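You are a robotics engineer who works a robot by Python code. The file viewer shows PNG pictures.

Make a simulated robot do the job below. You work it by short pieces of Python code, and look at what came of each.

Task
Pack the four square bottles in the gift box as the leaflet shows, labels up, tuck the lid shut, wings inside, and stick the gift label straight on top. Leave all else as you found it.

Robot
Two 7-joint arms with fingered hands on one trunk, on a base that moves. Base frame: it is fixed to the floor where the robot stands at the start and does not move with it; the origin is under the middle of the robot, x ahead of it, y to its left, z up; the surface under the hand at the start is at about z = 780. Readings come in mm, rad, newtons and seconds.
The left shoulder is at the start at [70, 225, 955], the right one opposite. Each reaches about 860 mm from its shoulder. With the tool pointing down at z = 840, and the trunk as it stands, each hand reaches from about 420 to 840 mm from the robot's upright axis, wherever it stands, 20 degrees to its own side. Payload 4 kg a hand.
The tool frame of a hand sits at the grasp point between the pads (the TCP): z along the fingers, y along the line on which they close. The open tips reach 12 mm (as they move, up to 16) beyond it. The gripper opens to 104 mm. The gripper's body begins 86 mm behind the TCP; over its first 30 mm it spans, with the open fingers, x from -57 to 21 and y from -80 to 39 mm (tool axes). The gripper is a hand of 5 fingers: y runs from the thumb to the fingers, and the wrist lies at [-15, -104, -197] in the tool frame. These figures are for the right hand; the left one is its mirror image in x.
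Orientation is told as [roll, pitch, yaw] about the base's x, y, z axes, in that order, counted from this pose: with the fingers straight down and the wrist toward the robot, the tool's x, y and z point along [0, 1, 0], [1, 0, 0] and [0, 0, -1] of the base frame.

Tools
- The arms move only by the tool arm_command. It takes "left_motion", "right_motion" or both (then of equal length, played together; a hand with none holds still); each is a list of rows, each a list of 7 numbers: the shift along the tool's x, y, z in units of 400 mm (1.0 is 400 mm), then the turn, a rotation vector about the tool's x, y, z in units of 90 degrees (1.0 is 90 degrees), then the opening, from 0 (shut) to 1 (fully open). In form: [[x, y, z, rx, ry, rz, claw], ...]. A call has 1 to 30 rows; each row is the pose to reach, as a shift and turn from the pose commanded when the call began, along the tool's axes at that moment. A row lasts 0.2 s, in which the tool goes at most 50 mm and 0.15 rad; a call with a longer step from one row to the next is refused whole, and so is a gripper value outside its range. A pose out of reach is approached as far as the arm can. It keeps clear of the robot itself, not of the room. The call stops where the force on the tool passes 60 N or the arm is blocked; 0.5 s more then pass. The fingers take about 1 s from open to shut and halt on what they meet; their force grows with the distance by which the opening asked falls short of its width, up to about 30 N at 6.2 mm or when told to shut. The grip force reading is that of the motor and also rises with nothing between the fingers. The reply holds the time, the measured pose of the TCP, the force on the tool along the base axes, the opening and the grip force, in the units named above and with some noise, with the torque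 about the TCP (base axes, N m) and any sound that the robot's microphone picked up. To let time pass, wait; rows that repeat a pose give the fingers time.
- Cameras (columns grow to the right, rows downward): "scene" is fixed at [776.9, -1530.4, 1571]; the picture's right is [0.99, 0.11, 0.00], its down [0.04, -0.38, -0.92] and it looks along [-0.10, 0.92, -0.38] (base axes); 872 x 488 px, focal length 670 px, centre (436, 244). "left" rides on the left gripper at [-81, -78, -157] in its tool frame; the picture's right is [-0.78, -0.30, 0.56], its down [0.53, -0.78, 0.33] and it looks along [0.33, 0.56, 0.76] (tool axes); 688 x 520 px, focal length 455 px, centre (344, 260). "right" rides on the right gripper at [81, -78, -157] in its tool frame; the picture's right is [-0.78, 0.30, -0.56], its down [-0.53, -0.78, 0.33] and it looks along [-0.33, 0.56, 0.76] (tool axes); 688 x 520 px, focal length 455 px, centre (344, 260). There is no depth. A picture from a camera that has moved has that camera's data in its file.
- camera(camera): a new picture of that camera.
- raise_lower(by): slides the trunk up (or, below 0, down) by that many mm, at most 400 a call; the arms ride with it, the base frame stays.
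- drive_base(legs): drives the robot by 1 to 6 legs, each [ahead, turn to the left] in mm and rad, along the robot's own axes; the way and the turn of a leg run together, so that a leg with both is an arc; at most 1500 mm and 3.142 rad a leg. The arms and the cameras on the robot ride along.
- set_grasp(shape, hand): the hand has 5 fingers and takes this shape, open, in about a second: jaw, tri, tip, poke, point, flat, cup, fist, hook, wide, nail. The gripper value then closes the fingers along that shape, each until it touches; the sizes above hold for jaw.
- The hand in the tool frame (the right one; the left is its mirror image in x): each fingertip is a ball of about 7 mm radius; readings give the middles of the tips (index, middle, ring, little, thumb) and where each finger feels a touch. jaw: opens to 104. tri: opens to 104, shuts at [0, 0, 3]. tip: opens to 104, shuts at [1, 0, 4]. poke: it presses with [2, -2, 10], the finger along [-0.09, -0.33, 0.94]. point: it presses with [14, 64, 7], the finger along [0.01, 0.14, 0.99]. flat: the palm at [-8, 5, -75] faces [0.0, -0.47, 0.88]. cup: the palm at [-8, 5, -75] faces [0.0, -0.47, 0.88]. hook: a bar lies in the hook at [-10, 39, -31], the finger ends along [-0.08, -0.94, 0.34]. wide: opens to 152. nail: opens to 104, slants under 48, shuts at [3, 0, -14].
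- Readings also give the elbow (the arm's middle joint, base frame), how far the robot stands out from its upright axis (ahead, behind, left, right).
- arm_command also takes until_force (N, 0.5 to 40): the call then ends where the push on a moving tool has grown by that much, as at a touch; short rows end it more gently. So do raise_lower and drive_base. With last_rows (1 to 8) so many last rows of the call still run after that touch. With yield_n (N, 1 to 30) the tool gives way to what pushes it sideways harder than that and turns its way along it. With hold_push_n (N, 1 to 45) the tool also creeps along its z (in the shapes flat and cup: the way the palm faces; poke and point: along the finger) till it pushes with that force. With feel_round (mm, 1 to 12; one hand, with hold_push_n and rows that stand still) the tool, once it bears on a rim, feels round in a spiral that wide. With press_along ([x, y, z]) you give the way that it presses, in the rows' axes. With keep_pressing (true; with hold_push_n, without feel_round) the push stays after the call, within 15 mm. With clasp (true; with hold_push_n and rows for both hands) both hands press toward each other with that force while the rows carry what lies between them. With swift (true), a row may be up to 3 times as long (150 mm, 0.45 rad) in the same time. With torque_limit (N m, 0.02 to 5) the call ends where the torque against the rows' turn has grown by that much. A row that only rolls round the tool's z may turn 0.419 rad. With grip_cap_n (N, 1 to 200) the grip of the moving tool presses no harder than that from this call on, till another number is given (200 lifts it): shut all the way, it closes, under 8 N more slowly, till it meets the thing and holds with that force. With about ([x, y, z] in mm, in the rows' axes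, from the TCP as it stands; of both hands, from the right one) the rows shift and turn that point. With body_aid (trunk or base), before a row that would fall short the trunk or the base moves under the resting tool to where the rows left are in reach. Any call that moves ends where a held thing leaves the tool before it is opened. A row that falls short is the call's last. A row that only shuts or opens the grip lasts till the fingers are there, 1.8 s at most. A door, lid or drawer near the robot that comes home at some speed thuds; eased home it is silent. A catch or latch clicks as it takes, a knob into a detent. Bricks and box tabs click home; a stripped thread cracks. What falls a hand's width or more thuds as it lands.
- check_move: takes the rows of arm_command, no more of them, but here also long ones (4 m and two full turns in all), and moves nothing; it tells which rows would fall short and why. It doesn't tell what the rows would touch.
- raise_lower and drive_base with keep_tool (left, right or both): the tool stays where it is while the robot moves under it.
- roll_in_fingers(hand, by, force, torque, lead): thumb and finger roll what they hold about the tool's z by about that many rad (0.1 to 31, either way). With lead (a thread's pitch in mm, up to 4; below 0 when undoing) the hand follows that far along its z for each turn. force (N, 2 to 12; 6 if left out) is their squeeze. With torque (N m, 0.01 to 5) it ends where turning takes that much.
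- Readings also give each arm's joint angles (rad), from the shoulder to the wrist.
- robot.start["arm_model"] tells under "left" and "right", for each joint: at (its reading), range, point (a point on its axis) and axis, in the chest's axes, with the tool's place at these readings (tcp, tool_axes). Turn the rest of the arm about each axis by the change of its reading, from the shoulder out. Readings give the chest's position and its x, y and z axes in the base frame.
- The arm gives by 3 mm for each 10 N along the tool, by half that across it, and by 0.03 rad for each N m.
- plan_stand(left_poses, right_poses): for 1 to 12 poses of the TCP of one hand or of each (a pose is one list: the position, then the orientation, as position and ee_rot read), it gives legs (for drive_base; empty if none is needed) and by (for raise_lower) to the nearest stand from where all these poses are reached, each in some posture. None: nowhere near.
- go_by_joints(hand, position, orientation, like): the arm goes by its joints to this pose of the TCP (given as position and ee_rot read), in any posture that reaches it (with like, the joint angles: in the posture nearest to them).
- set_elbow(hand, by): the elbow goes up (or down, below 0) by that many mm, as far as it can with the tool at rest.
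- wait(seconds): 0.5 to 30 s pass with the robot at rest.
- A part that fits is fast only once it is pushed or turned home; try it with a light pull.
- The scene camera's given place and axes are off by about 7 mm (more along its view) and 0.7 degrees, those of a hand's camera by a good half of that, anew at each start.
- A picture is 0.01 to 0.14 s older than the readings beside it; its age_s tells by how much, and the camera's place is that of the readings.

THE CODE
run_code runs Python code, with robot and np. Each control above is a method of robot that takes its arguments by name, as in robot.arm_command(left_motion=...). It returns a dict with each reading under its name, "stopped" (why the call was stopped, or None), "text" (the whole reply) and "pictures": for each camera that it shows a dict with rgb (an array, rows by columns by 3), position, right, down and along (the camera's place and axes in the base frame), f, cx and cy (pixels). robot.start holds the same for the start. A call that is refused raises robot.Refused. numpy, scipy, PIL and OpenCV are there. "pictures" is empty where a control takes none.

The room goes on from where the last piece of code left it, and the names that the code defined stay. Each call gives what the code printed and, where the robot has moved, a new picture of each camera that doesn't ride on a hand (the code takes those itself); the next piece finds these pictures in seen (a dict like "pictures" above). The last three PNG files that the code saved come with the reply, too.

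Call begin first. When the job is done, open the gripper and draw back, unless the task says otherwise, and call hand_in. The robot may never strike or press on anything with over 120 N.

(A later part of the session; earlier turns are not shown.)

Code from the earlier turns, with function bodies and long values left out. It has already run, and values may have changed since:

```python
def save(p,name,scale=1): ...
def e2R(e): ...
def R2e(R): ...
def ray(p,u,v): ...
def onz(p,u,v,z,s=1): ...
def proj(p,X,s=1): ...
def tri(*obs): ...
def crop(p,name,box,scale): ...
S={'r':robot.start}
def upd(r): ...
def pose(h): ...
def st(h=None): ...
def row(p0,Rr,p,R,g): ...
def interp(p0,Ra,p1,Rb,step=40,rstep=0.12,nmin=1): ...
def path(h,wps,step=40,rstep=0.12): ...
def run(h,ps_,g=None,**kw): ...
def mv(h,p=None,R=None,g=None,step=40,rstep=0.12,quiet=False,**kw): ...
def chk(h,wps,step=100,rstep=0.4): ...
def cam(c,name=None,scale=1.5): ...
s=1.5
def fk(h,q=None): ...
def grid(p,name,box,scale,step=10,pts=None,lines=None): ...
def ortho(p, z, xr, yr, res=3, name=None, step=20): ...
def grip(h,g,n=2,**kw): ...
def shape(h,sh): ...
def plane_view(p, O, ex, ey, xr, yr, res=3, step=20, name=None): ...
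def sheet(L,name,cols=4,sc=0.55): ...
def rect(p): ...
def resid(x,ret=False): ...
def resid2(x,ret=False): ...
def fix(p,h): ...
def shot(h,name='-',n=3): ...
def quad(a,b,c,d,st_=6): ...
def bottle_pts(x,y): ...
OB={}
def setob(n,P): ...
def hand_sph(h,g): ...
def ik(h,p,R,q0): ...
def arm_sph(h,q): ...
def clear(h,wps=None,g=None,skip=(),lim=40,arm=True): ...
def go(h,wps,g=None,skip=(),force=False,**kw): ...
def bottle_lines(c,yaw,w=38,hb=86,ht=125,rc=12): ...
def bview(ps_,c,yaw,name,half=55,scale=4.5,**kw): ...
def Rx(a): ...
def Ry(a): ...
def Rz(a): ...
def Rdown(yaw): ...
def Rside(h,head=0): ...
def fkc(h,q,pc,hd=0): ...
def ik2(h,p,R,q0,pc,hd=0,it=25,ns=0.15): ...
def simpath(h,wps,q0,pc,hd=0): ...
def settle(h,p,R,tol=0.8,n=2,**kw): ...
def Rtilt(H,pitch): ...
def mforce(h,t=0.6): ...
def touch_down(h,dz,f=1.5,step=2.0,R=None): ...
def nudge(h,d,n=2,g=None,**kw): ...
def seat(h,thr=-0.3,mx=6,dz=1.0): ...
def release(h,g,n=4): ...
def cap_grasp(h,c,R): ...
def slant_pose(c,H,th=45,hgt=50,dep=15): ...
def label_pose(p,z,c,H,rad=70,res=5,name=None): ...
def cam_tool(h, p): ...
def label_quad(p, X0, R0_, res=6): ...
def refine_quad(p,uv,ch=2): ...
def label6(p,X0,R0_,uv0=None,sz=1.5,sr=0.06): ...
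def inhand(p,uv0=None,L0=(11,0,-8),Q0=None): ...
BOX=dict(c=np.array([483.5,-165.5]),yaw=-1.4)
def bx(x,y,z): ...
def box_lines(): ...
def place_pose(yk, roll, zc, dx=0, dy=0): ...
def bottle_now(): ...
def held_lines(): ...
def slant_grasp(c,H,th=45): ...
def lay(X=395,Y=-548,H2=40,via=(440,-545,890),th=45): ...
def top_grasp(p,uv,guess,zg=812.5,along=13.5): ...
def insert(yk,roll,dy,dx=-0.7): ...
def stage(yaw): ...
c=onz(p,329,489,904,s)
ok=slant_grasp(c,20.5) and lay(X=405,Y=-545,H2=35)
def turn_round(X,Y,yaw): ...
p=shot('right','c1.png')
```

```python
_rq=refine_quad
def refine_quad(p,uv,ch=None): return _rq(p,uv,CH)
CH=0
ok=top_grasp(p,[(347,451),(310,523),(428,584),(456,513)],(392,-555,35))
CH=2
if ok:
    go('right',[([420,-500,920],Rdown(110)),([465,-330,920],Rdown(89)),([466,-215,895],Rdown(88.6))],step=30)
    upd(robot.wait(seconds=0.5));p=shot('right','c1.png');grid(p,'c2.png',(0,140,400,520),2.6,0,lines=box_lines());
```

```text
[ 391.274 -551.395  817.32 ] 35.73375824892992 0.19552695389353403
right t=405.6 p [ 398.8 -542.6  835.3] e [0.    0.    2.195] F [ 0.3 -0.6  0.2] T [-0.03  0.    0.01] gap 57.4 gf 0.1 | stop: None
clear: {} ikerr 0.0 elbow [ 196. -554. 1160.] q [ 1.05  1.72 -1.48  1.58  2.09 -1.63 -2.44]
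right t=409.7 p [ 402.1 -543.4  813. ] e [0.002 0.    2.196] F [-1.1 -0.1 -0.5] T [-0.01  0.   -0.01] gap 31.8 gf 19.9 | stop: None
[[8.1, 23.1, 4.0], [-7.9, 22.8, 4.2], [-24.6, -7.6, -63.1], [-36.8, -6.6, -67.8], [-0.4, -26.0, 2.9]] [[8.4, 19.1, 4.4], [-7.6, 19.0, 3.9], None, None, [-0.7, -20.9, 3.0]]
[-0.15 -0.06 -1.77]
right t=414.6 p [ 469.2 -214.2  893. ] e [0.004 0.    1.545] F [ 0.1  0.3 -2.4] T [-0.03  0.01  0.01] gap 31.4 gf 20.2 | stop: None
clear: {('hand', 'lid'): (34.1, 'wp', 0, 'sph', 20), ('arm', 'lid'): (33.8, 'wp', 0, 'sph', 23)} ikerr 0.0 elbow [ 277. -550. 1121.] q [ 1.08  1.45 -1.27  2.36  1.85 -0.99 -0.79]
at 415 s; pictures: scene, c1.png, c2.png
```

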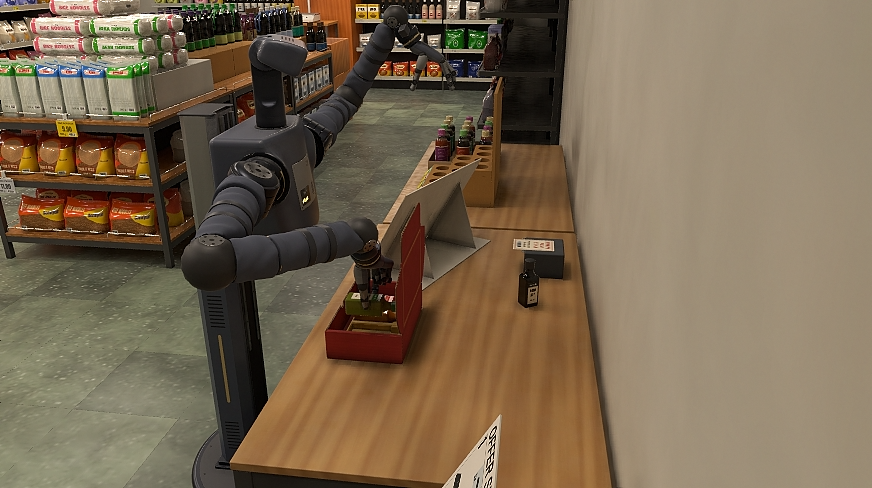

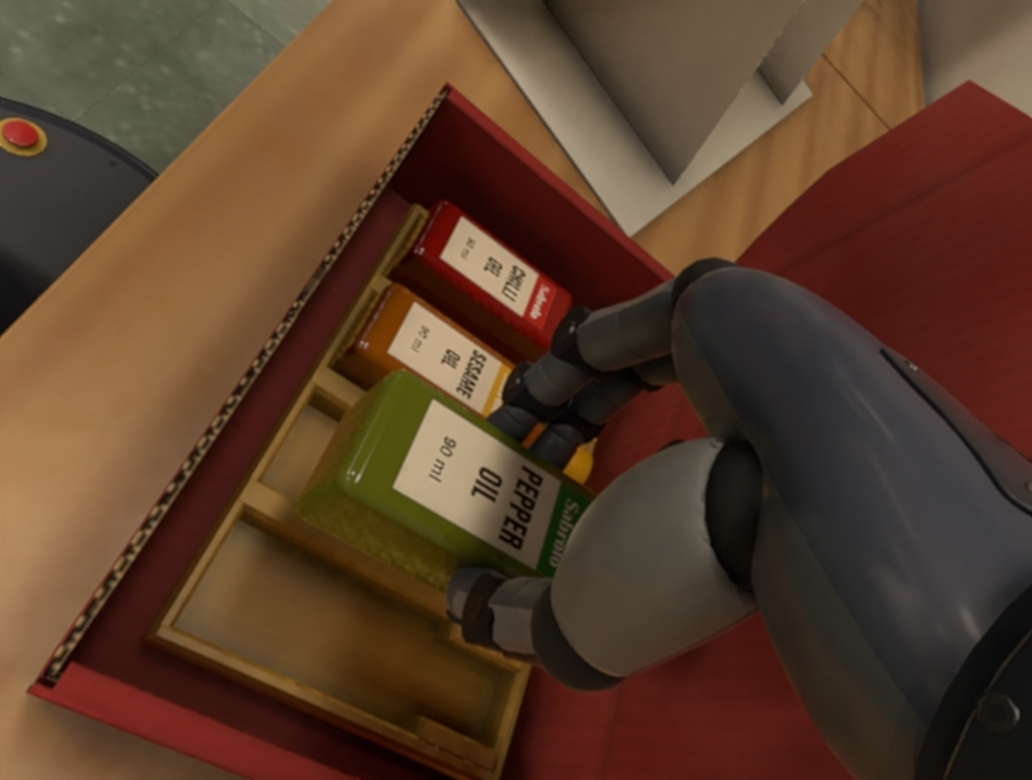

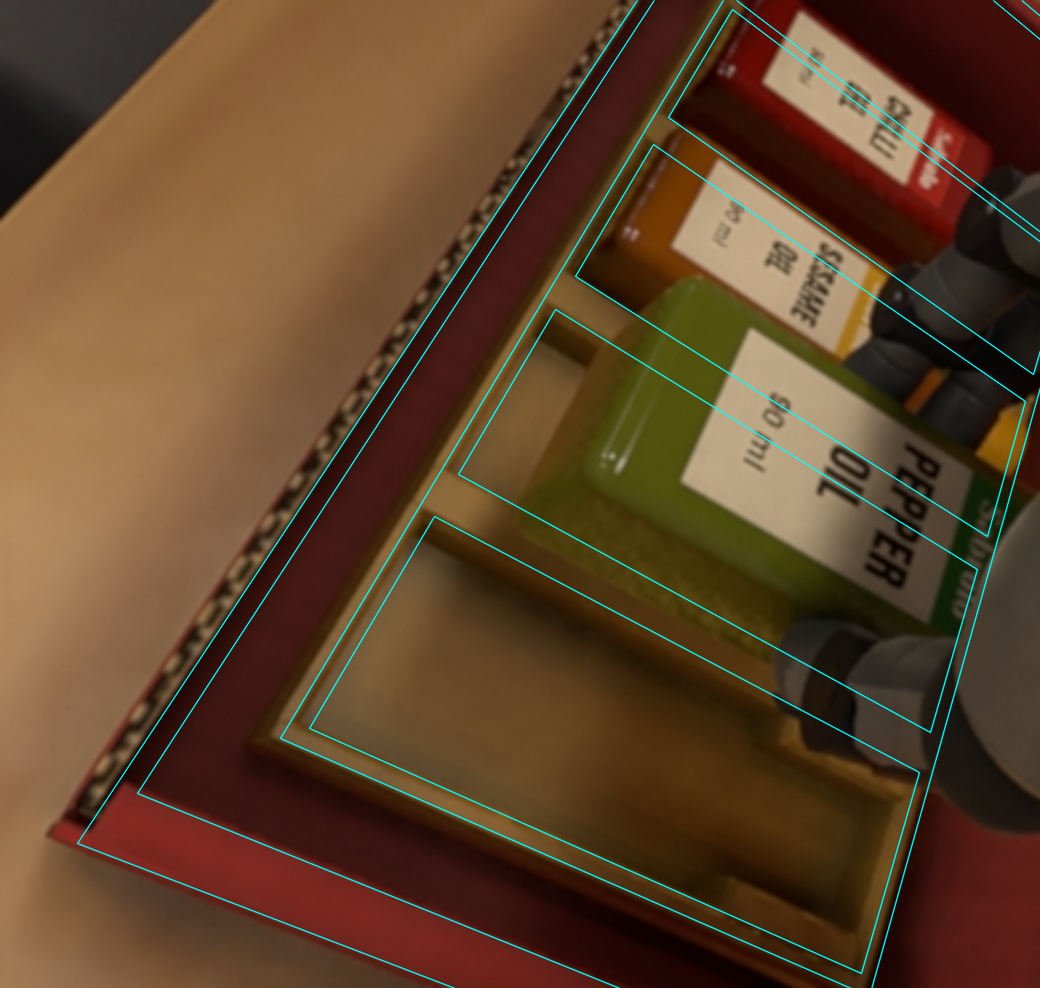

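```python
BOX['c']=np.array([481.2,-160.7])
Lt,Qt=inhand(p,[(432,400),(393,486),(535,570),(561,484)],L0=(12,-1,-4.5))
def insert(yk,roll,dy,dx=-0.5,zend=801):
    T,R=place_pose(yk,roll,832,dx=dx,dy=dy)
    r=go('right',[(T+[0,0,35],R),(T,R)],step=10,until_force=2);bottle_now()
    if r is None or r['stopped']: return False
    T1,R=place_pose(yk,roll,zend,dx=dx,dy=dy)
    P=pose('right')[0]
    Tm=np.r_[P[:2]+(T1[:2]-P[:2])*0.6,P[2]-6];run('right',path('right',[(Tm,R)],2),until_force=1.5);bottle_now()
    P=pose('right')[0]
    r=run('right',path('right',[(np.r_[P[:2]+(T1[:2]-P[:2])*0.6,T1[2]],R)],2),until_force=1.5);st('right');v=bottle_now();print(mforce('right'));return v
v=insert(-27.5,7,-1)
p=shot('right','c1.png')
```

```text
in hand: label centre [12.573  0.585 -4.044] rot(deg; roll,pitch,yaw) [-0.673 -0.16   0.28 ] err 0.10
right t=418.1 p [ 466.  -191.8  846.4] e [ 0.001 -0.13   1.541] F [ 0.3 -0.7 -1.3] T [-0.01  0.    0.01] gap 30.3 gf 20.2 | stop: None
clear: {('hand', 'lid'): (38.9, 'wp', 0, 'sph', 20), ('arm', 'lid'): (34.0, 'wp', 0, 'sph', 23)} ikerr 0.0 elbow [ 280. -548. 1107.] q [ 0.94  1.42 -1.34  2.31  1.85 -0.77 -0.95]
bottle mid in box [ -1.  -29.2 832.2] rot [ 6.8 -0.1 -0. ]
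bottle mid in box [  1.1 -29.2 827.3] rot [ 7.2 -0.1 -0.1]
right t=421.2 p [ 465.5 -191.5  832.8] e [ 0.002 -0.138  1.539] F [-0.2 -0.1 -2.7] T [0.01 0.01 0.  ] gap 30.4 gf 20.0 | stop: stopped in row 7 (right hand): the force on the tool changed by as much as was asked; the commanded pose now lies on the row's line, as far along as the tool got
bottle mid in box [ -1.5 -28.8 818.6] rot [ 7.2 -0.1 -0.1]
[-0.27  0.09 -2.27]
at 422 s; pictures: scene, c1.png
```

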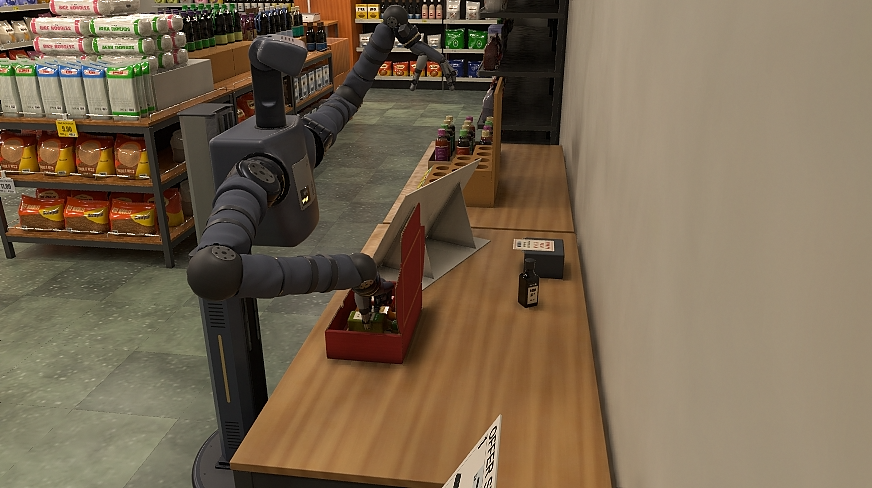

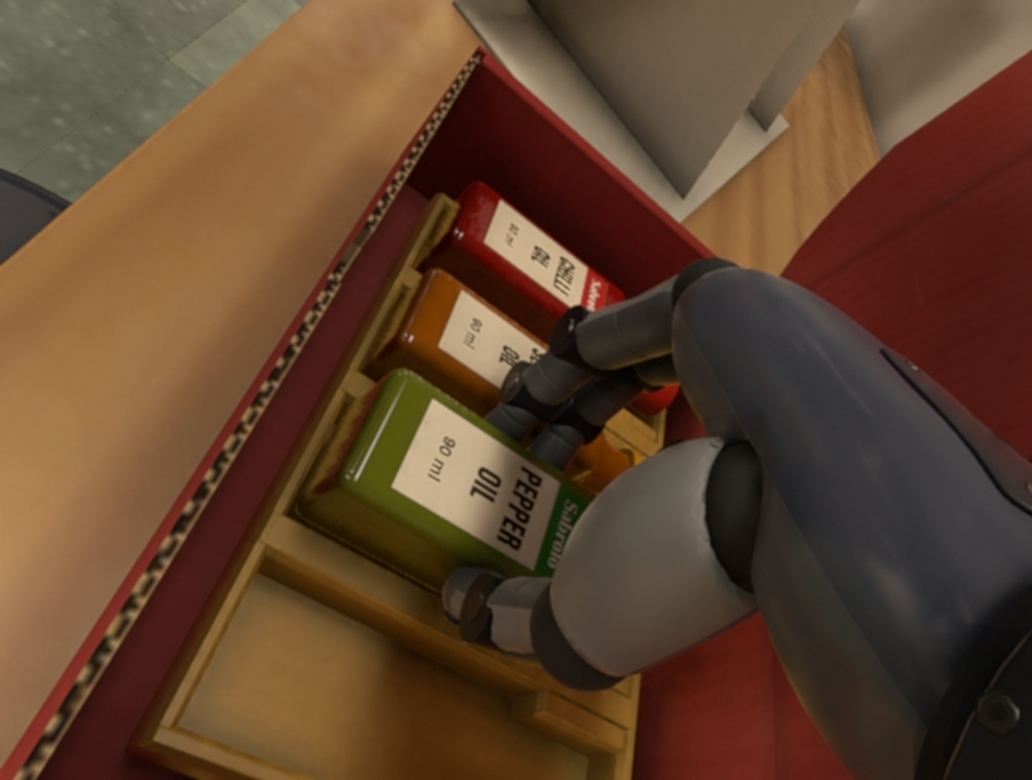

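```python
nudge('right',[2.0,0,0.5]);bottle_now()
touch_down('right',16,step=1.5);bottle_now();print(mforce('right'))
p=shot('right');grid(p,'c1.png',(100,170,450,520),3,0);
```

```text
bottle mid in box [  0.6 -28.7 816.9] rot [ 7.2 -0.2 -0.2]
right t=424.7 p [ 468.1 -190.3  822.3] e [ 0.002 -0.138  1.539] F [-0.4 -0.3 -0.5] T [-0.01  0.01  0.04] gap 30.4 gf 20.1 | stop: stopped in row 9 (right hand): the force on the tool changed by as much as was asked; the commanded pose now lies on the row's line, as far along as the tool got
bottle mid in box [  1.1 -27.5 808.1] rot [ 7.2 -0.1 -0.1]
[-0.23  0.16 -1.51]
at 425 s; pictures: scene, c1.png
```

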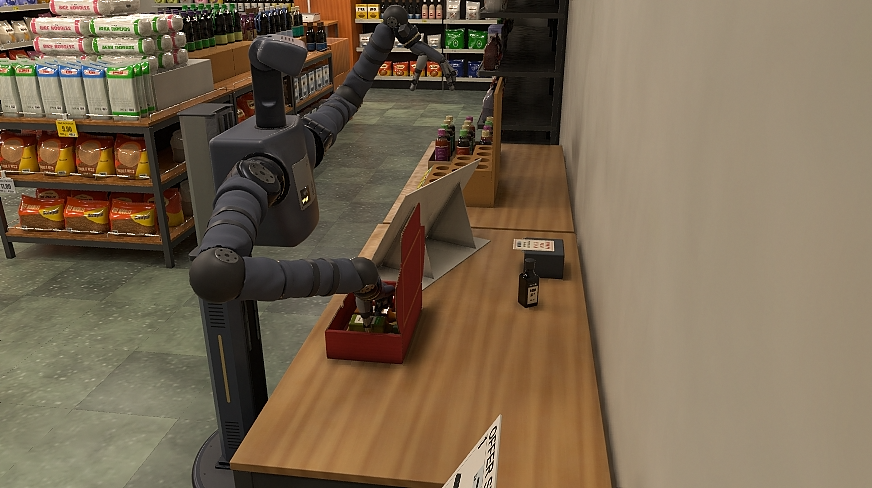

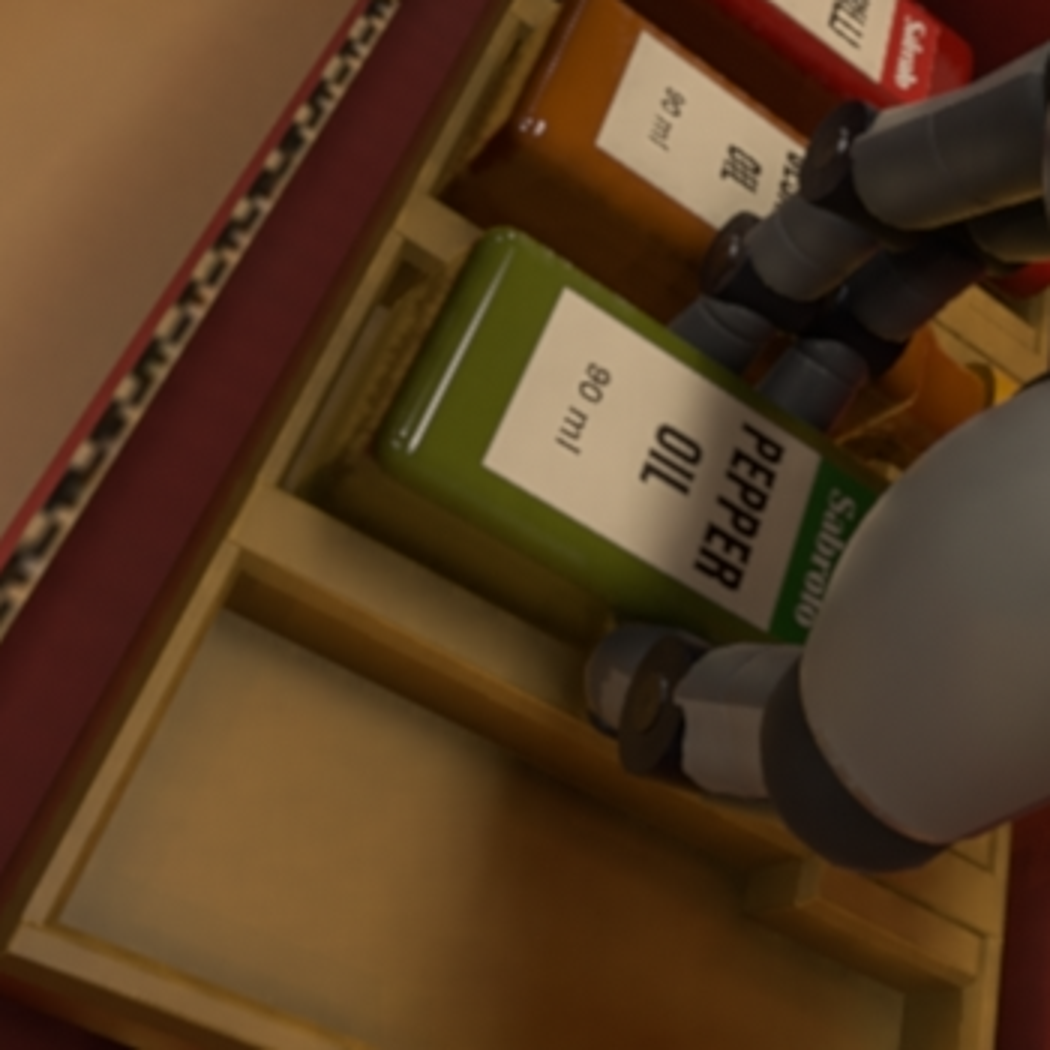

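```python
seat('right');bottle_now()
r=grip('right',40/104,n=2);st('right');print(r['right_fingertips'],r.get('right_touch'))
P,R=pose('right')
r=mv('right',P+[0,-1,25],None,step=5);print(mforce('right'))
go('right',[([460,-240,925],Rdown(89))])
upd(robot.wait(seconds=0.5));p=shot('right');grid(p,'c1.png',(60,80,500,520),2.3,0,lines=box_lines())
go('right',[([450,-330,960],Rdown(89)),([480,-470,1050],Rdown(95))])
r=upd(robot.raise_lower(by=140));print(r['chest position'])
q0=np.array(S['r']['right_joint angles'])
for cx in (152,220,260):
  for yaw in (30,50,70,90):
    pc=np.array([cx,0,1295.])
    q,e,mg=simpath('right',[([720,-330,1100],Rdown(90)),([830,19,897],Rdown(yaw))],q0,pc)[-1]
    pts=fkc('right',q,pc)[0];print(cx,yaw,round(e),q.round(2),pts[3].round(),pts[5].round())
```

```text
seat 2 [-0.45 -0.72  2.53] [ 468.1 -190.2  821.9]
bottle mid in box [  1.1 -27.4 807.7] rot [ 7.3 -0.2 -0.2]
right t=429.4 p [ 468.2 -190.4  822.1] e [ 0.    -0.138  1.539] F [ 0.2 -0.3  0.2] T [ 0.02 -0.05  0.03] gap 41.2 gf 0.1 | stop: None
[[9.3, 27.5, 4.0], [-9.0, 28.6, 3.3], [-25.1, -3.7, -65.2], [-37.0, -4.7, -71.0], [-0.7, -31.1, 2.7]] [None, [-9.0, 35.2, 3.5], None, None, None]
right t=431.1 p [ 468.  -191.2  844.6] e [ 0.    -0.138  1.539] F [-0.2  0.2 -0.5] T [-0.02  0.    0.04] gap 39.1 gf 0.2 | stop: None
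[-0.08  0.27 -0.04]
right t=432.7 p [ 460.8 -240.3  926.6] e [0.004 0.003 1.555] F [ 0.4 -0.2 -0.1] T [ 0.01 -0.01 -0.01] gap 39.0 gf 0.0 | stop: None
clear: {} ikerr 0.0 elbow [ 247. -554. 1140.] q [ 1.08  1.56 -1.15  2.36  2.   -1.08 -0.88]
right t=435.4 p [ 478.3 -468.3 1051. ] e [-0.001 -0.002  1.664] F [ 0.   0.3 -1.1] T [ 0.02  0.02 -0.02] gap 39.0 gf 0.1 | stop: None
clear: {} ikerr 0.0 elbow [ 206. -555. 1161.] q [ 1.22  1.68 -0.93  1.67  2.31 -1.85 -1.46]
[151.6, 0.2, 1281.7]
152 30 0 [ 1.1   0.13 -1.34  0.93  0.89 -0.8   0.36] [ 518. -249. 1150.] [ 747.  -46. 1094.]
152 50 0 [ 1.11  0.1  -1.27  0.77  1.27 -0.78 -0.32] [ 520. -240. 1154.] [ 774.  -71. 1094.]
152 70 0 [ 1.16 -0.05 -1.14  0.39  1.57 -0.95 -1.05] [ 526. -190. 1172.] [ 808.  -84. 1094.]
152 90 31 [ 1.17 -0.07 -1.14  0.34  1.66 -1.16 -1.4 ] [ 527. -185. 1176.] [ 811.  -88. 1095.]
220 30 0 [ 1.    0.27 -1.31  1.32  0.68 -0.95  0.59] [ 564. -295. 1124.] [ 747.  -46. 1094.]
220 50 0 [ 1.02  0.29 -1.31  1.23  1.03 -0.83  0.03] [ 568. -300. 1132.] [ 774.  -71. 1094.]
220 70 0 [ 1.04  0.24 -1.25  1.05  1.38 -0.9  -0.6 ] [ 574. -284. 1136.] [ 808.  -84. 1094.]
220 90 0 [ 1.08  0.12 -1.19  0.79  1.6  -1.1  -1.14] [ 585. -247. 1147.] [ 845.  -86. 1094.]
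260 30 0 [ 0.93  0.33 -1.29  1.5   0.58 -1.03  0.67] [ 588. -313. 1108.] [ 747.  -46. 1094.]
260 50 0 [ 0.97  0.35 -1.3   1.42  0.91 -0.88  0.16] [ 593. -322. 1120.] [ 774.  -71. 1094.]
260 70 0 [ 0.99  0.33 -1.27  1.28  1.28 -0.9  -0.43] [ 600. -313. 1127.] [ 808.  -84. 1094.]
260 90 0 [ 1.03  0.24 -1.23  1.08  1.54 -1.06 -0.97] [ 611. -286. 1132.] [ 845.  -86. 1094.]
at 438 s; pictures: scene, c1.png
```

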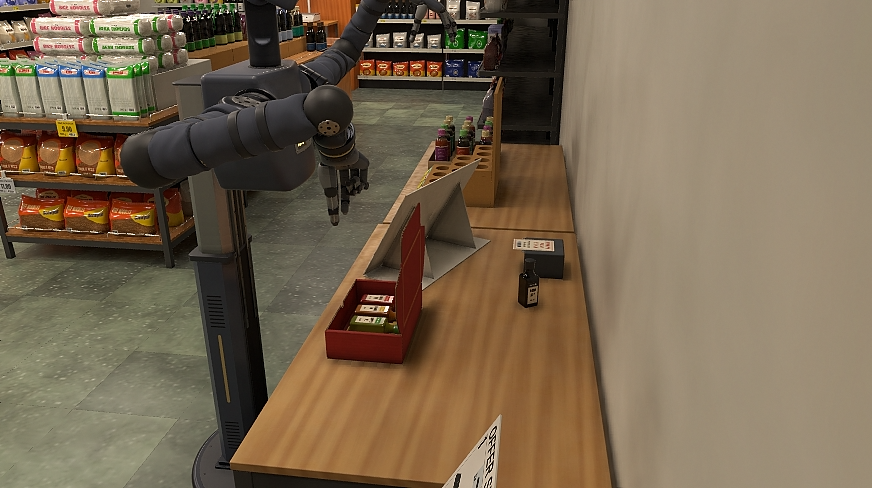

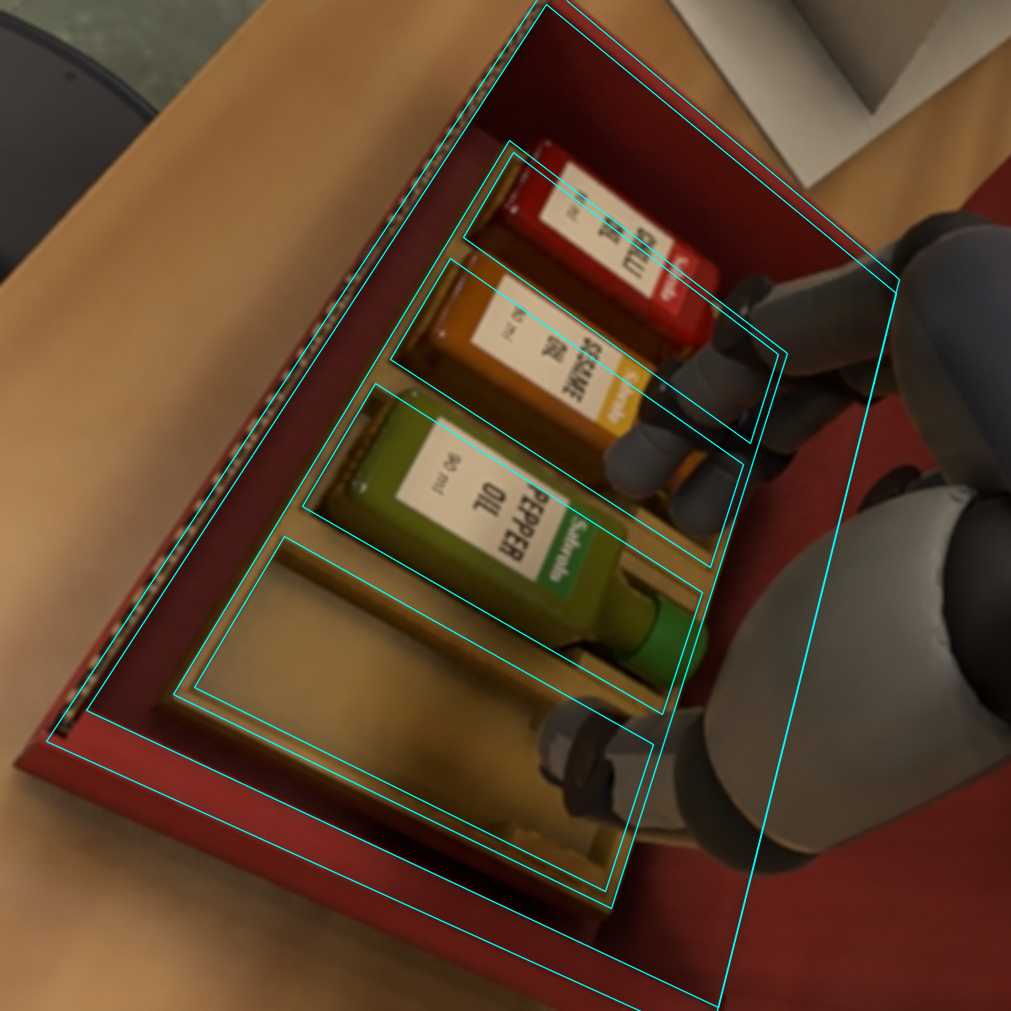

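```python
go('right',[([620,-450,1130],Rdown(95)),([720,-330,1100],Rdown(90)),([760,-150,1080],Rdown(60))])
r=upd(robot.set_elbow(hand='right',by=100));print(r['right_elbow'],r['right_joint angles'])
w=[([820,0,1020],Rdown(42)),([830.5,19,945],Rdown(42)),([830.5,19,897],Rdown(42))]
print(chk('right',w).split('\n')[0]);clear('right',w,g=52,lim=90,skip=['black'])
```

```text
right t=440.9 p [ 758.  -148.8 1079. ] e [0.003 0.001 1.051] F [0.2 0.5 0.8] T [ 0.01  0.01 -0.02] gap 39.0 gf 0.1 | stop: None
clear: {} ikerr 0.0 elbow [ 475. -428. 1220.] q [ 1.29  0.72 -1.16  1.48  1.56 -1.17 -0.37]
[476.2, -433.5, 1318.8] [1.744, 0.74, -1.859, 1.485, 1.99, -0.817, -0.461]
every row is in reach
clear: {('hand', 'wall'): (88.8, 'wp', 8, 'sph', 11), ('arm', 'lid'): (75.5, 'wp', 10, 'sph', 16)} ikerr 0.0 elbow [ 547. -241. 1228.] q [ 1.43  0.1  -2.04  0.88  1.74 -0.47  0.06]
at 442 s; pictures: scene
```

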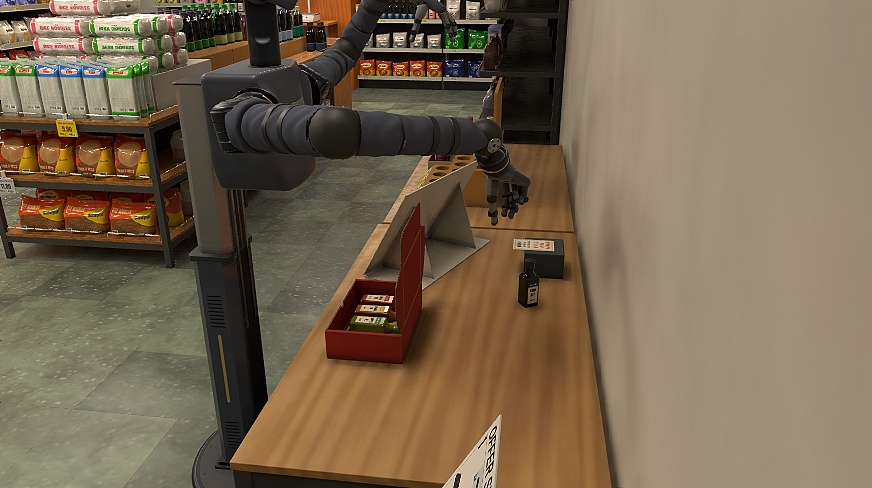

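```python
go('right',[([820,0,1020],Rdown(42))],g=54/104,step=25)
upd(robot.wait(seconds=0.5));lab1=shot('right','c2.png')
go('right',[([830.5,19,945],Rdown(42))],step=20);clear('right',lim=90,skip=['black'])
upd(robot.wait(seconds=0.5));lab2=p=shot('right','c1.png')
ortho(p,864,(780,880),(-30,70),5,'c3.png',10);
```

```text
right t=444.4 p [ 820.3    1.5 1020.1] e [ 0.001 -0.003  0.734] F [-0.1 -1.   0. ] T [ 0.01  0.   -0.01] gap 51.2 gf 0.1 | stop: None
clear: {} ikerr 0.0 elbow [ 544. -290. 1316.] q [ 1.7   0.25 -2.04  1.18  1.74 -0.58  0.2 ]
right t=446.3 p [831.2  18.5 944.9] e [ 0.001 -0.001  0.724] F [-0.7 -0.6  0.1] T [-0.04  0.04  0.02] gap 51.2 gf 0.2 | stop: None
clear: {('hand', 'black'): (34.3, 'wp', 0, 'sph', 15)} ikerr 0.0 elbow [ 551. -252. 1266.] q [ 1.56  0.14 -2.08  0.99  1.77 -0.49  0.14]
clear: {('hand', 'wall'): (88.2, 'wp', 0, 'sph', 11)} ikerr 0.0 elbow [ 551. -252. 1266.] q [ 1.56  0.14 -2.08  0.99  1.77 -0.49  0.14]
at 447 s; pictures: scene, c2.png, c1.png, c3.png
```

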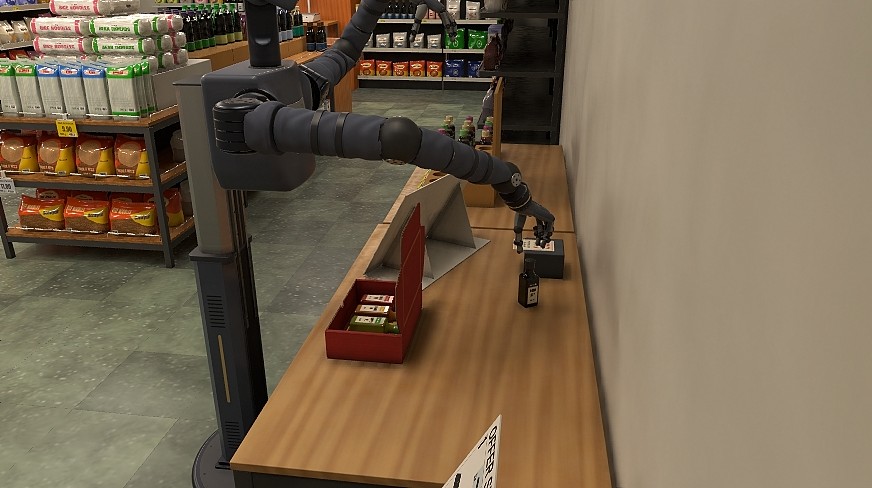

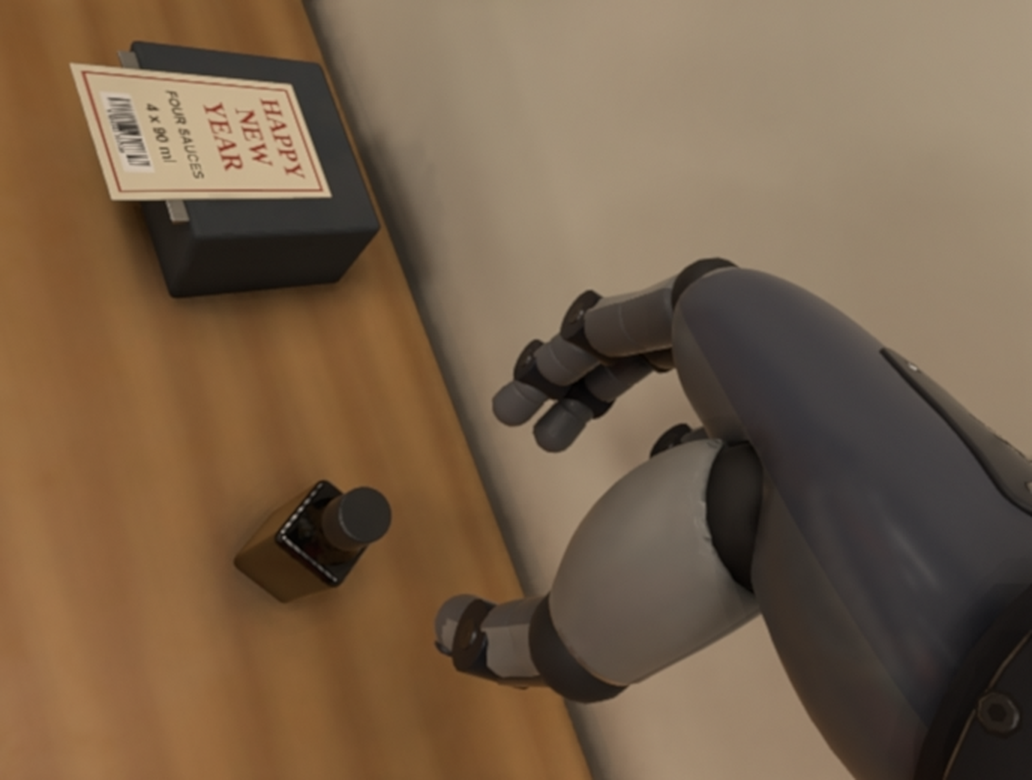

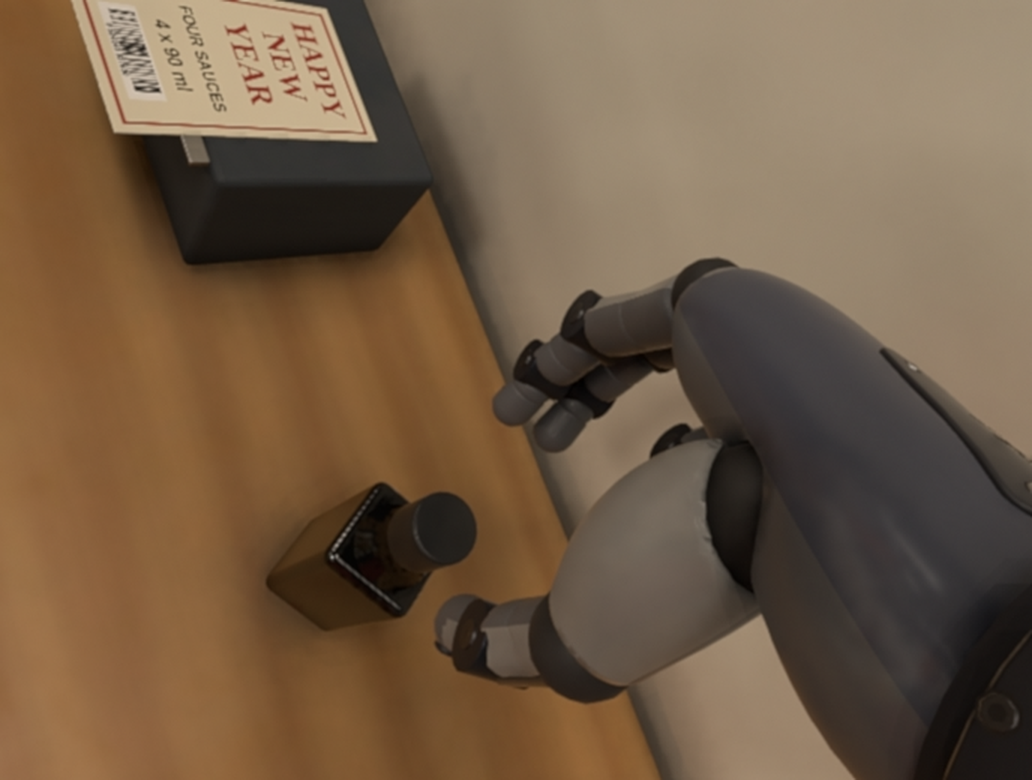

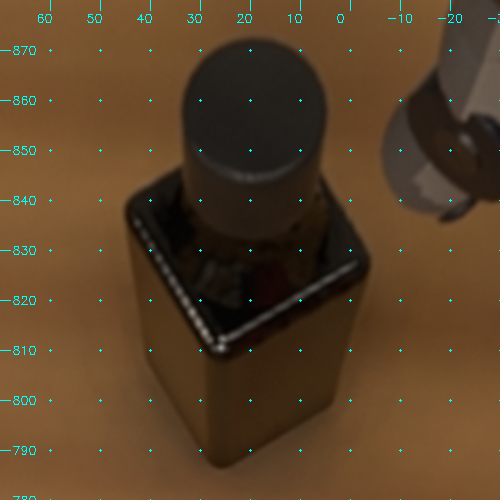

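```python
c=onz(p,445,528,904,s);print(c)
del OB['black']
if cap_grasp('right',c+Rdown(42)[:,1]*1.0,Rdown(42)):
    clear('right',lim=90)
    P=pose('right')[0];mv('right',P+[0,0,40],None,step=10);print(mforce('right'))
    w=[([790,-120,1000],Rdown(55)),([740,-330,1020],Rdown(75)),([690,-500,1000],Rdown(70)),([560,-540,980],Rdown(50))]
    clear('right',w,lim=60);r=go('right',w,step=25)
    print(mforce('right'),S['r']['right_fingertips'])
    if r is not None:
        r=upd(robot.raise_lower(by=1156-S['r']['chest position'][2],keep_tool='right'));st('right');print(r['chest position'])
        go('right',[([520,-540,965],Rdown(-10)),([500,-535,950],Rdown(-58))],step=20,rstep=0.1)
        go('right',[([500,-533,908],Rdown(-58))],step=15);print(mforce('right'),S['r']['right_fingertips'])
        touch_down('right',20);seat('right');release('right',60/104)
        P=pose('right')[0]
        go('right',[(P+[0,0,45],None),([445,-550,955],Rtilt(20,-20))],g=75/104)
        upd(robot.wait(seconds=0.5));p=shot('right','c1.png')
        ortho(p,864,(450,550),(-585,-485),5,'c2.png',10)
```

```text
[834.329  20.387 904.   ]
right t=452.6 p [834.7  21.8 895.8] e [-0.001  0.     0.733] F [ 0.2 -0.6 -0.3] T [ 0.01  0.01 -0.01] gap 16.5 gf 10.0 | stop: None
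[[9.2, 13.8, 3.6], [-8.4, 13.8, 4.1], [-23.9, -7.4, -61.1], [-36.6, -8.0, -66.5], [-0.5, -17.7, 2.8]] [[5.8, 10.1, 3.5], [-7.8, 10.1, 4.3], None, None, [-0.5, -11.2, 2.6]]
clear: {('hand', 'wall'): (84.8, 'wp', 0, 'sph', 11), ('arm', 'lid'): (73.6, 'wp', 0, 'sph', 16)} ikerr 0.0 elbow [ 547. -235. 1223.] q [ 1.42  0.09 -2.03  0.84  1.77 -0.48  0.02]
right t=453.9 p [835.3  21.9 934.6] e [0.001 0.    0.733] F [ 0.2 -0.8 -2.3] T [-0.02 -0.02 -0.03] gap 13.2 gf 14.9 | stop: None
[-0.14 -0.36 -1.77]
clear: {} ikerr 0.0 elbow [ 220. -555. 1279.] q [ 1.37  1.64 -1.71  1.46  2.3  -1.   -1.37]
right t=461.1 p [ 560.3 -540.3  983.5] e [ 0.009 -0.002  0.875] F [-0.4 -0.2 -1.5] T [-0.01  0.02  0.02] gap 13.0 gf 15.4 | stop: None
clear: {} ikerr 0.0 elbow [ 222. -556. 1281.] q [ 1.26  1.63 -1.61  1.45  2.31 -1.01 -1.38]
[-0.31  0.26 -1.88] [[9.2, 13.8, 3.6], [-7.7, 13.9, 4.3], [-24.9, -4.6, -66.0], [-37.1, -4.5, -70.3], [1.0, -18.1, 2.9]]
right t=464.2 p [ 561.1 -540.8  982.6] e [0.    0.005 0.876] F [-0.1 -0.7 -2.2] T [ 0.01  0.   -0.01] gap 13.1 gf 14.9 | stop: None
[152.8, -0.6, 1160.1]
right t=468.6 p [ 498.9 -534.6  950.5] e [-0.002  0.    -1.015] F [-0.7  0.2 -2.9] T [-0.01  0.04 -0.06] gap 12.9 gf 14.9 | stop: None
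clear: {} ikerr 0.0 elbow [ 139. -543. 1200.] q [ 1.18  1.92 -1.31  2.26  0.95 -1.32  1.51]
right t=469.5 p [ 500.3 -532.3  907.6] e [ 0.002 -0.002 -1.012] F [-1.   0.6 -2.4] T [-0.01  0.    0.01] gap 12.9 gf 15.1 | stop: None
clear: {} ikerr 0.0 elbow [ 147. -544. 1193.] q [ 1.12  1.89 -1.4   2.25  0.84 -1.24  1.61]
[-0.15  0.1  -1.8 ] [[9.2, 13.8, 3.6], [-8.2, 13.7, 5.6], [-24.9, -4.6, -66.0], [-37.1, -4.5, -70.3], [-0.1, -17.3, 3.2]]
right t=472.1 p [ 501.5 -534.7  896.5] e [ 0.002 -0.002 -1.012] F [ 0.   0.3 -1.8] T [0.   0.01 0.01] gap 12.9 gf 14.6 | stop: stopped in row 7 (right hand): the force on the tool changed by as much as was asked; the commanded pose now lies on the row's line, as far along as the tool got
seat 1 [0.17 0.52 2.23] [ 500.4 -531.7  896.2]
right t=479.1 p [ 442.4 -551.3  954. ] e [ 0.356  0.005 -1.224] F [0.  0.  0.2] T [0.01 0.01 0.  ] gap 75.1 gf 0.0 | stop: None
clear: {} ikerr 0.0 elbow [  31. -488. 1213.] q [ 1.26  2.28 -1.51  2.37  0.9  -0.93  1.75]
at 480 s; pictures: scene, c1.png, c2.png
```

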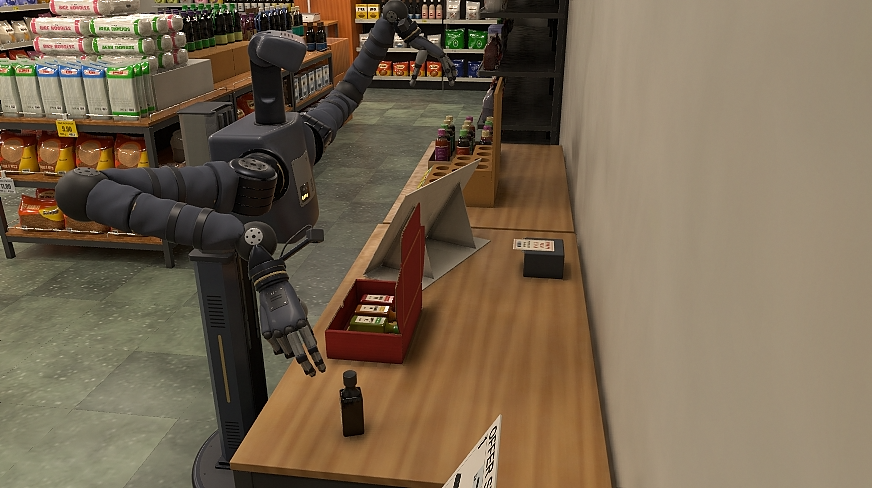

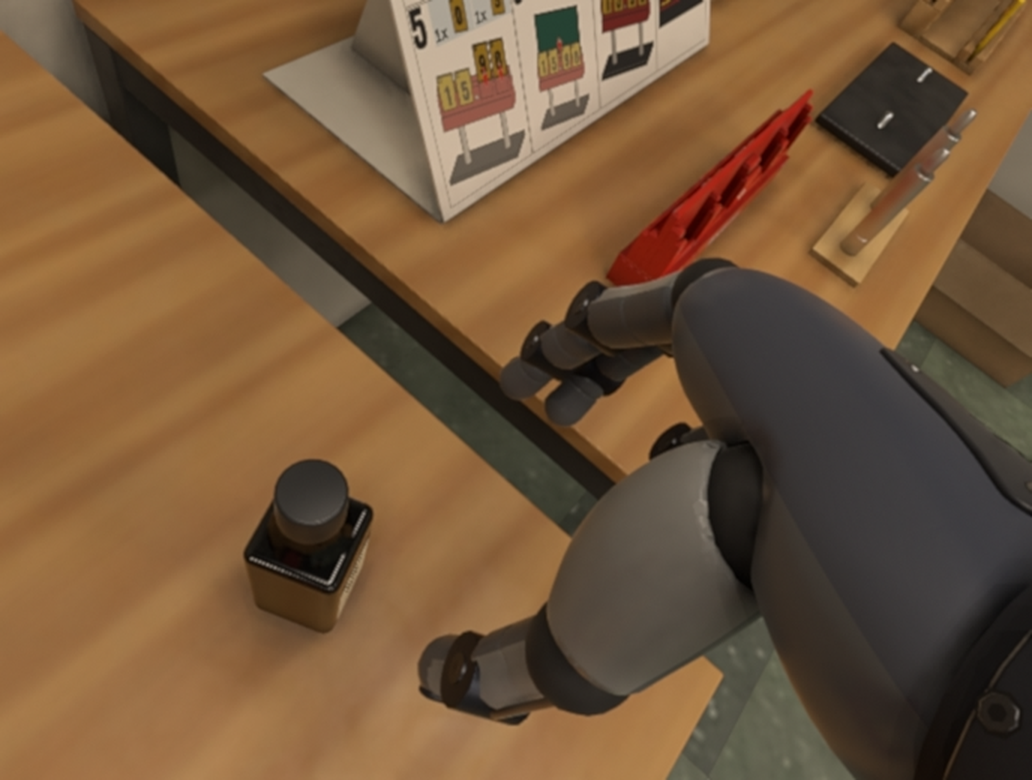

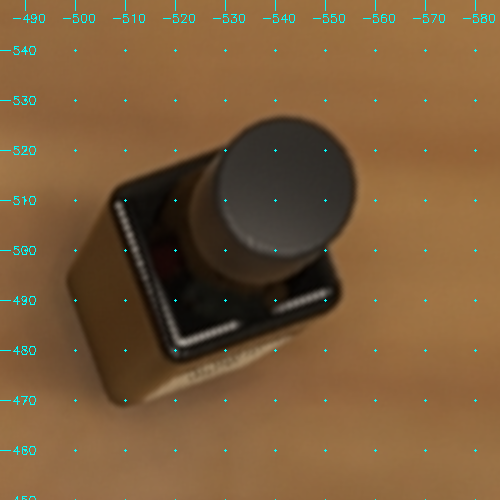

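```python
c=onz(p,312,493,904,s);print(c)
ok=slant_grasp(c,21) and lay(X=405,Y=-545,H2=35)
print(ok)
if ok:
    turn_round(405,-545,125)
    upd(robot.wait(seconds=0.5));p=shot('right','c1.png')
```

```text
[ 501.144 -530.685  904.   ]
right t=480.8 p [ 445.8 -553.7  889.1] e [ 0.79   0.002 -1.203] F [-0.7  0.5 -0.9] T [0.03 0.   0.02] gap 75.1 gf 0.0 | stop: None
clear: {} ikerr 0.0 elbow [ -18. -452. 1125.] q [ 1.64  2.44 -2.08  2.23  0.5  -0.38  1.9 ]
right t=486.6 p [ 496.3 -533.5  833.2] e [ 0.787  0.004 -1.212] F [0.2 0.5 1.1] T [0.02 0.   0.  ] gap 32.2 gf 19.7 | stop: None
[[9.0, 23.4, 3.9], [-8.1, 22.8, 3.9], [-25.3, -6.7, -62.2], [-36.2, -8.1, -67.5], [-0.8, -25.4, 2.7]] [[9.1, 18.5, 3.8], [-8.0, 18.7, 3.7], None, None, [-0.1, -20.9, 3.1]]
[-0.3  -0.35 -1.55]
right t=493.2 p [ 405.2 -546.9  818.7] e [-0.789 -0.002 -0.958] F [-0.2  0.  -2.4] T [0.   0.   0.03] gap 31.8 gf 20.4 | stop: None
clear: {('hand', 'table'): (23.1, 'wp', 0, 'sph', 0)} ikerr 0.0 elbow [ 250. -554. 1136.] q [ 1.1   1.53 -1.8   2.16  0.56 -1.84  1.53]
[-0.16  0.06 -2.36]
right t=496.3 p [ 403.9 -545.3  804.5] e [-0.789 -0.003 -0.958] F [-0.3 -0.8 -0.2] T [ 0.01 -0.02  0.02] gap 31.3 gf 20.0 | stop: stopped in row 10 (right hand): the force on the tool changed by as much as was asked; the commanded pose now lies on the row's line, as far along as the tool got
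seat 0 [-0.37 -0.35 -0.2 ] [ 403.9 -545.3  804.4]
right t=501.6 p [ 410.3 -537.7  899.2] e [ 0.002  0.008 -0.957] F [ 0.5  0.1 -0.3] T [-0.02 -0.01 -0.02] gap 68.8 gf 0.0 | stop: None
clear: {} ikerr 0.0 elbow [  46. -503. 1195.] q [ 1.34  2.21 -1.69  2.4   0.76 -1.08  1.44]
True
right t=503.9 p [ 530.  -543.9  988.9] e [-0.001 -0.002 -0.348] F [-0.3  0.7 -0.1] T [0.   0.01 0.02] gap 68.8 gf 0.0 | stop: None
clear: {} ikerr 0.0 elbow [ 117. -535. 1189.] q [ 1.29  1.98 -1.27  2.06  1.36 -0.98  0.56]
right t=509.8 p [ 403.3 -543.9  879.6] e [-0.001  0.001  2.179] F [-0.1 -0.3  0.5] T [-0.01  0.01  0.01] gap 68.8 gf 0.1 | stop: None
clear: {} ikerr 0.0 elbow [ 184. -554. 1162.] q [ 1.24  1.75 -1.52  1.6   2.08 -1.75 -2.37]
at 510 s; pictures: scene, c1.png
```

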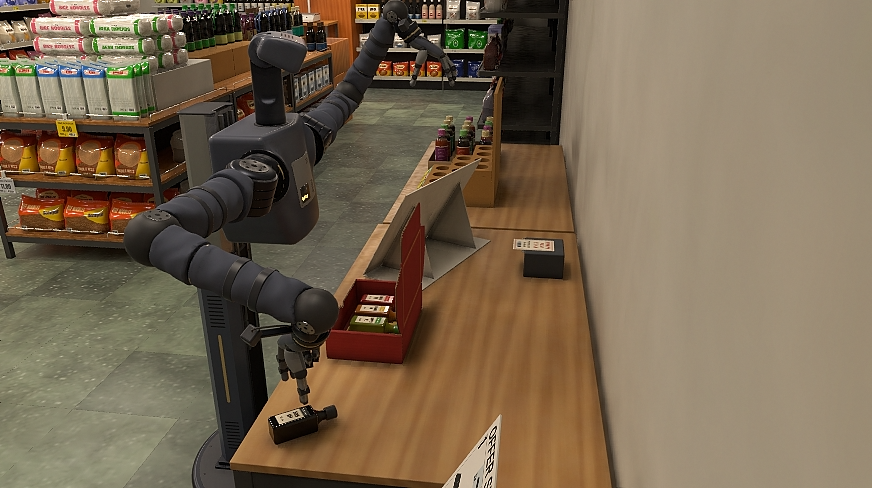

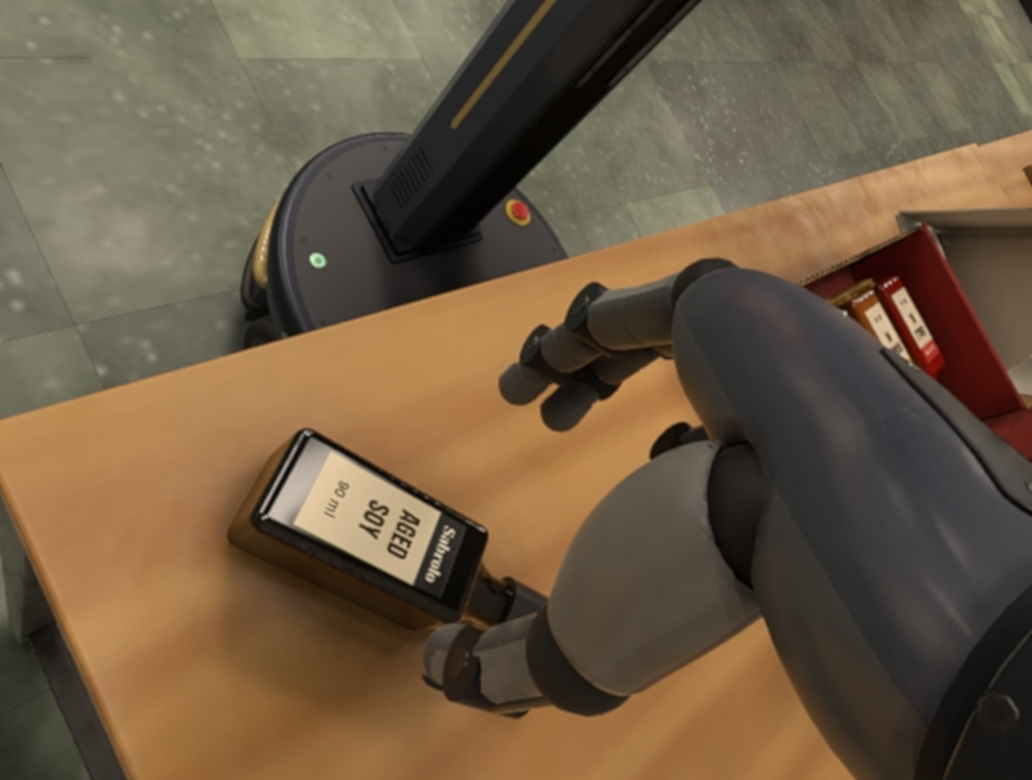

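```python
CH=0
ok=top_grasp(p,[(330,449),(292,524),(413,586),(441,513)],(389,-555,35),zg=813.3)
CH=2
if ok:
    go('right',[([420,-500,920],Rdown(110)),([465,-350,920],Rdown(89)),([466,-250,895],Rdown(88.6))],step=30)
    upd(robot.wait(seconds=0.5));p=shot('right','c1.png');grid(p,'c2.png',(0,140,400,520),2.6,0,lines=box_lines());
```

```text
[ 389.366 -553.184  817.877] 35.82782482539214 0.29692900104379305
right t=511.2 p [ 400.7 -544.7  838.1] e [ 0.004 -0.001  2.196] F [-0.7  0.2 -0.3] T [-0.01  0.02  0.01] gap 53.7 gf 0.1 | stop: None
clear: {} ikerr 0.0 elbow [ 196. -555. 1158.] q [ 1.18  1.71 -1.6   1.56  2.07 -1.64 -2.44]
right t=515.0 p [ 400.1 -546.6  813.8] e [-0.005  0.005  2.196] F [-0.2 -0.3  0. ] T [0.05 0.04 0.02] gap 33.5 gf 20.0 | stop: None
[[8.4, 23.1, 4.5], [-9.2, 22.8, 4.0], [-24.7, -6.8, -61.1], [-35.9, -8.3, -65.3], [-0.1, -26.5, 2.6]] [[7.9, 19.1, 4.7], [-9.4, 20.0, 3.2], None, None, [-0.8, -21.1, 3.0]]
[-0.28 -0.17 -1.99]
right t=520.0 p [ 467.5 -249.5  894.8] e [ 0.003 -0.003  1.551] F [-0.1  0.2 -2.2] T [ 0.04  0.05 -0.01] gap 32.6 gf 19.7 | stop: None
clear: {('hand', 'lid'): (34.8, 'wp', 0, 'sph', 20)} ikerr 0.0 elbow [ 247. -555. 1141.] q [ 1.12  1.55 -1.35  2.31  1.95 -0.99 -0.98]
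at 521 s; pictures: scene, c1.png, c2.png
```

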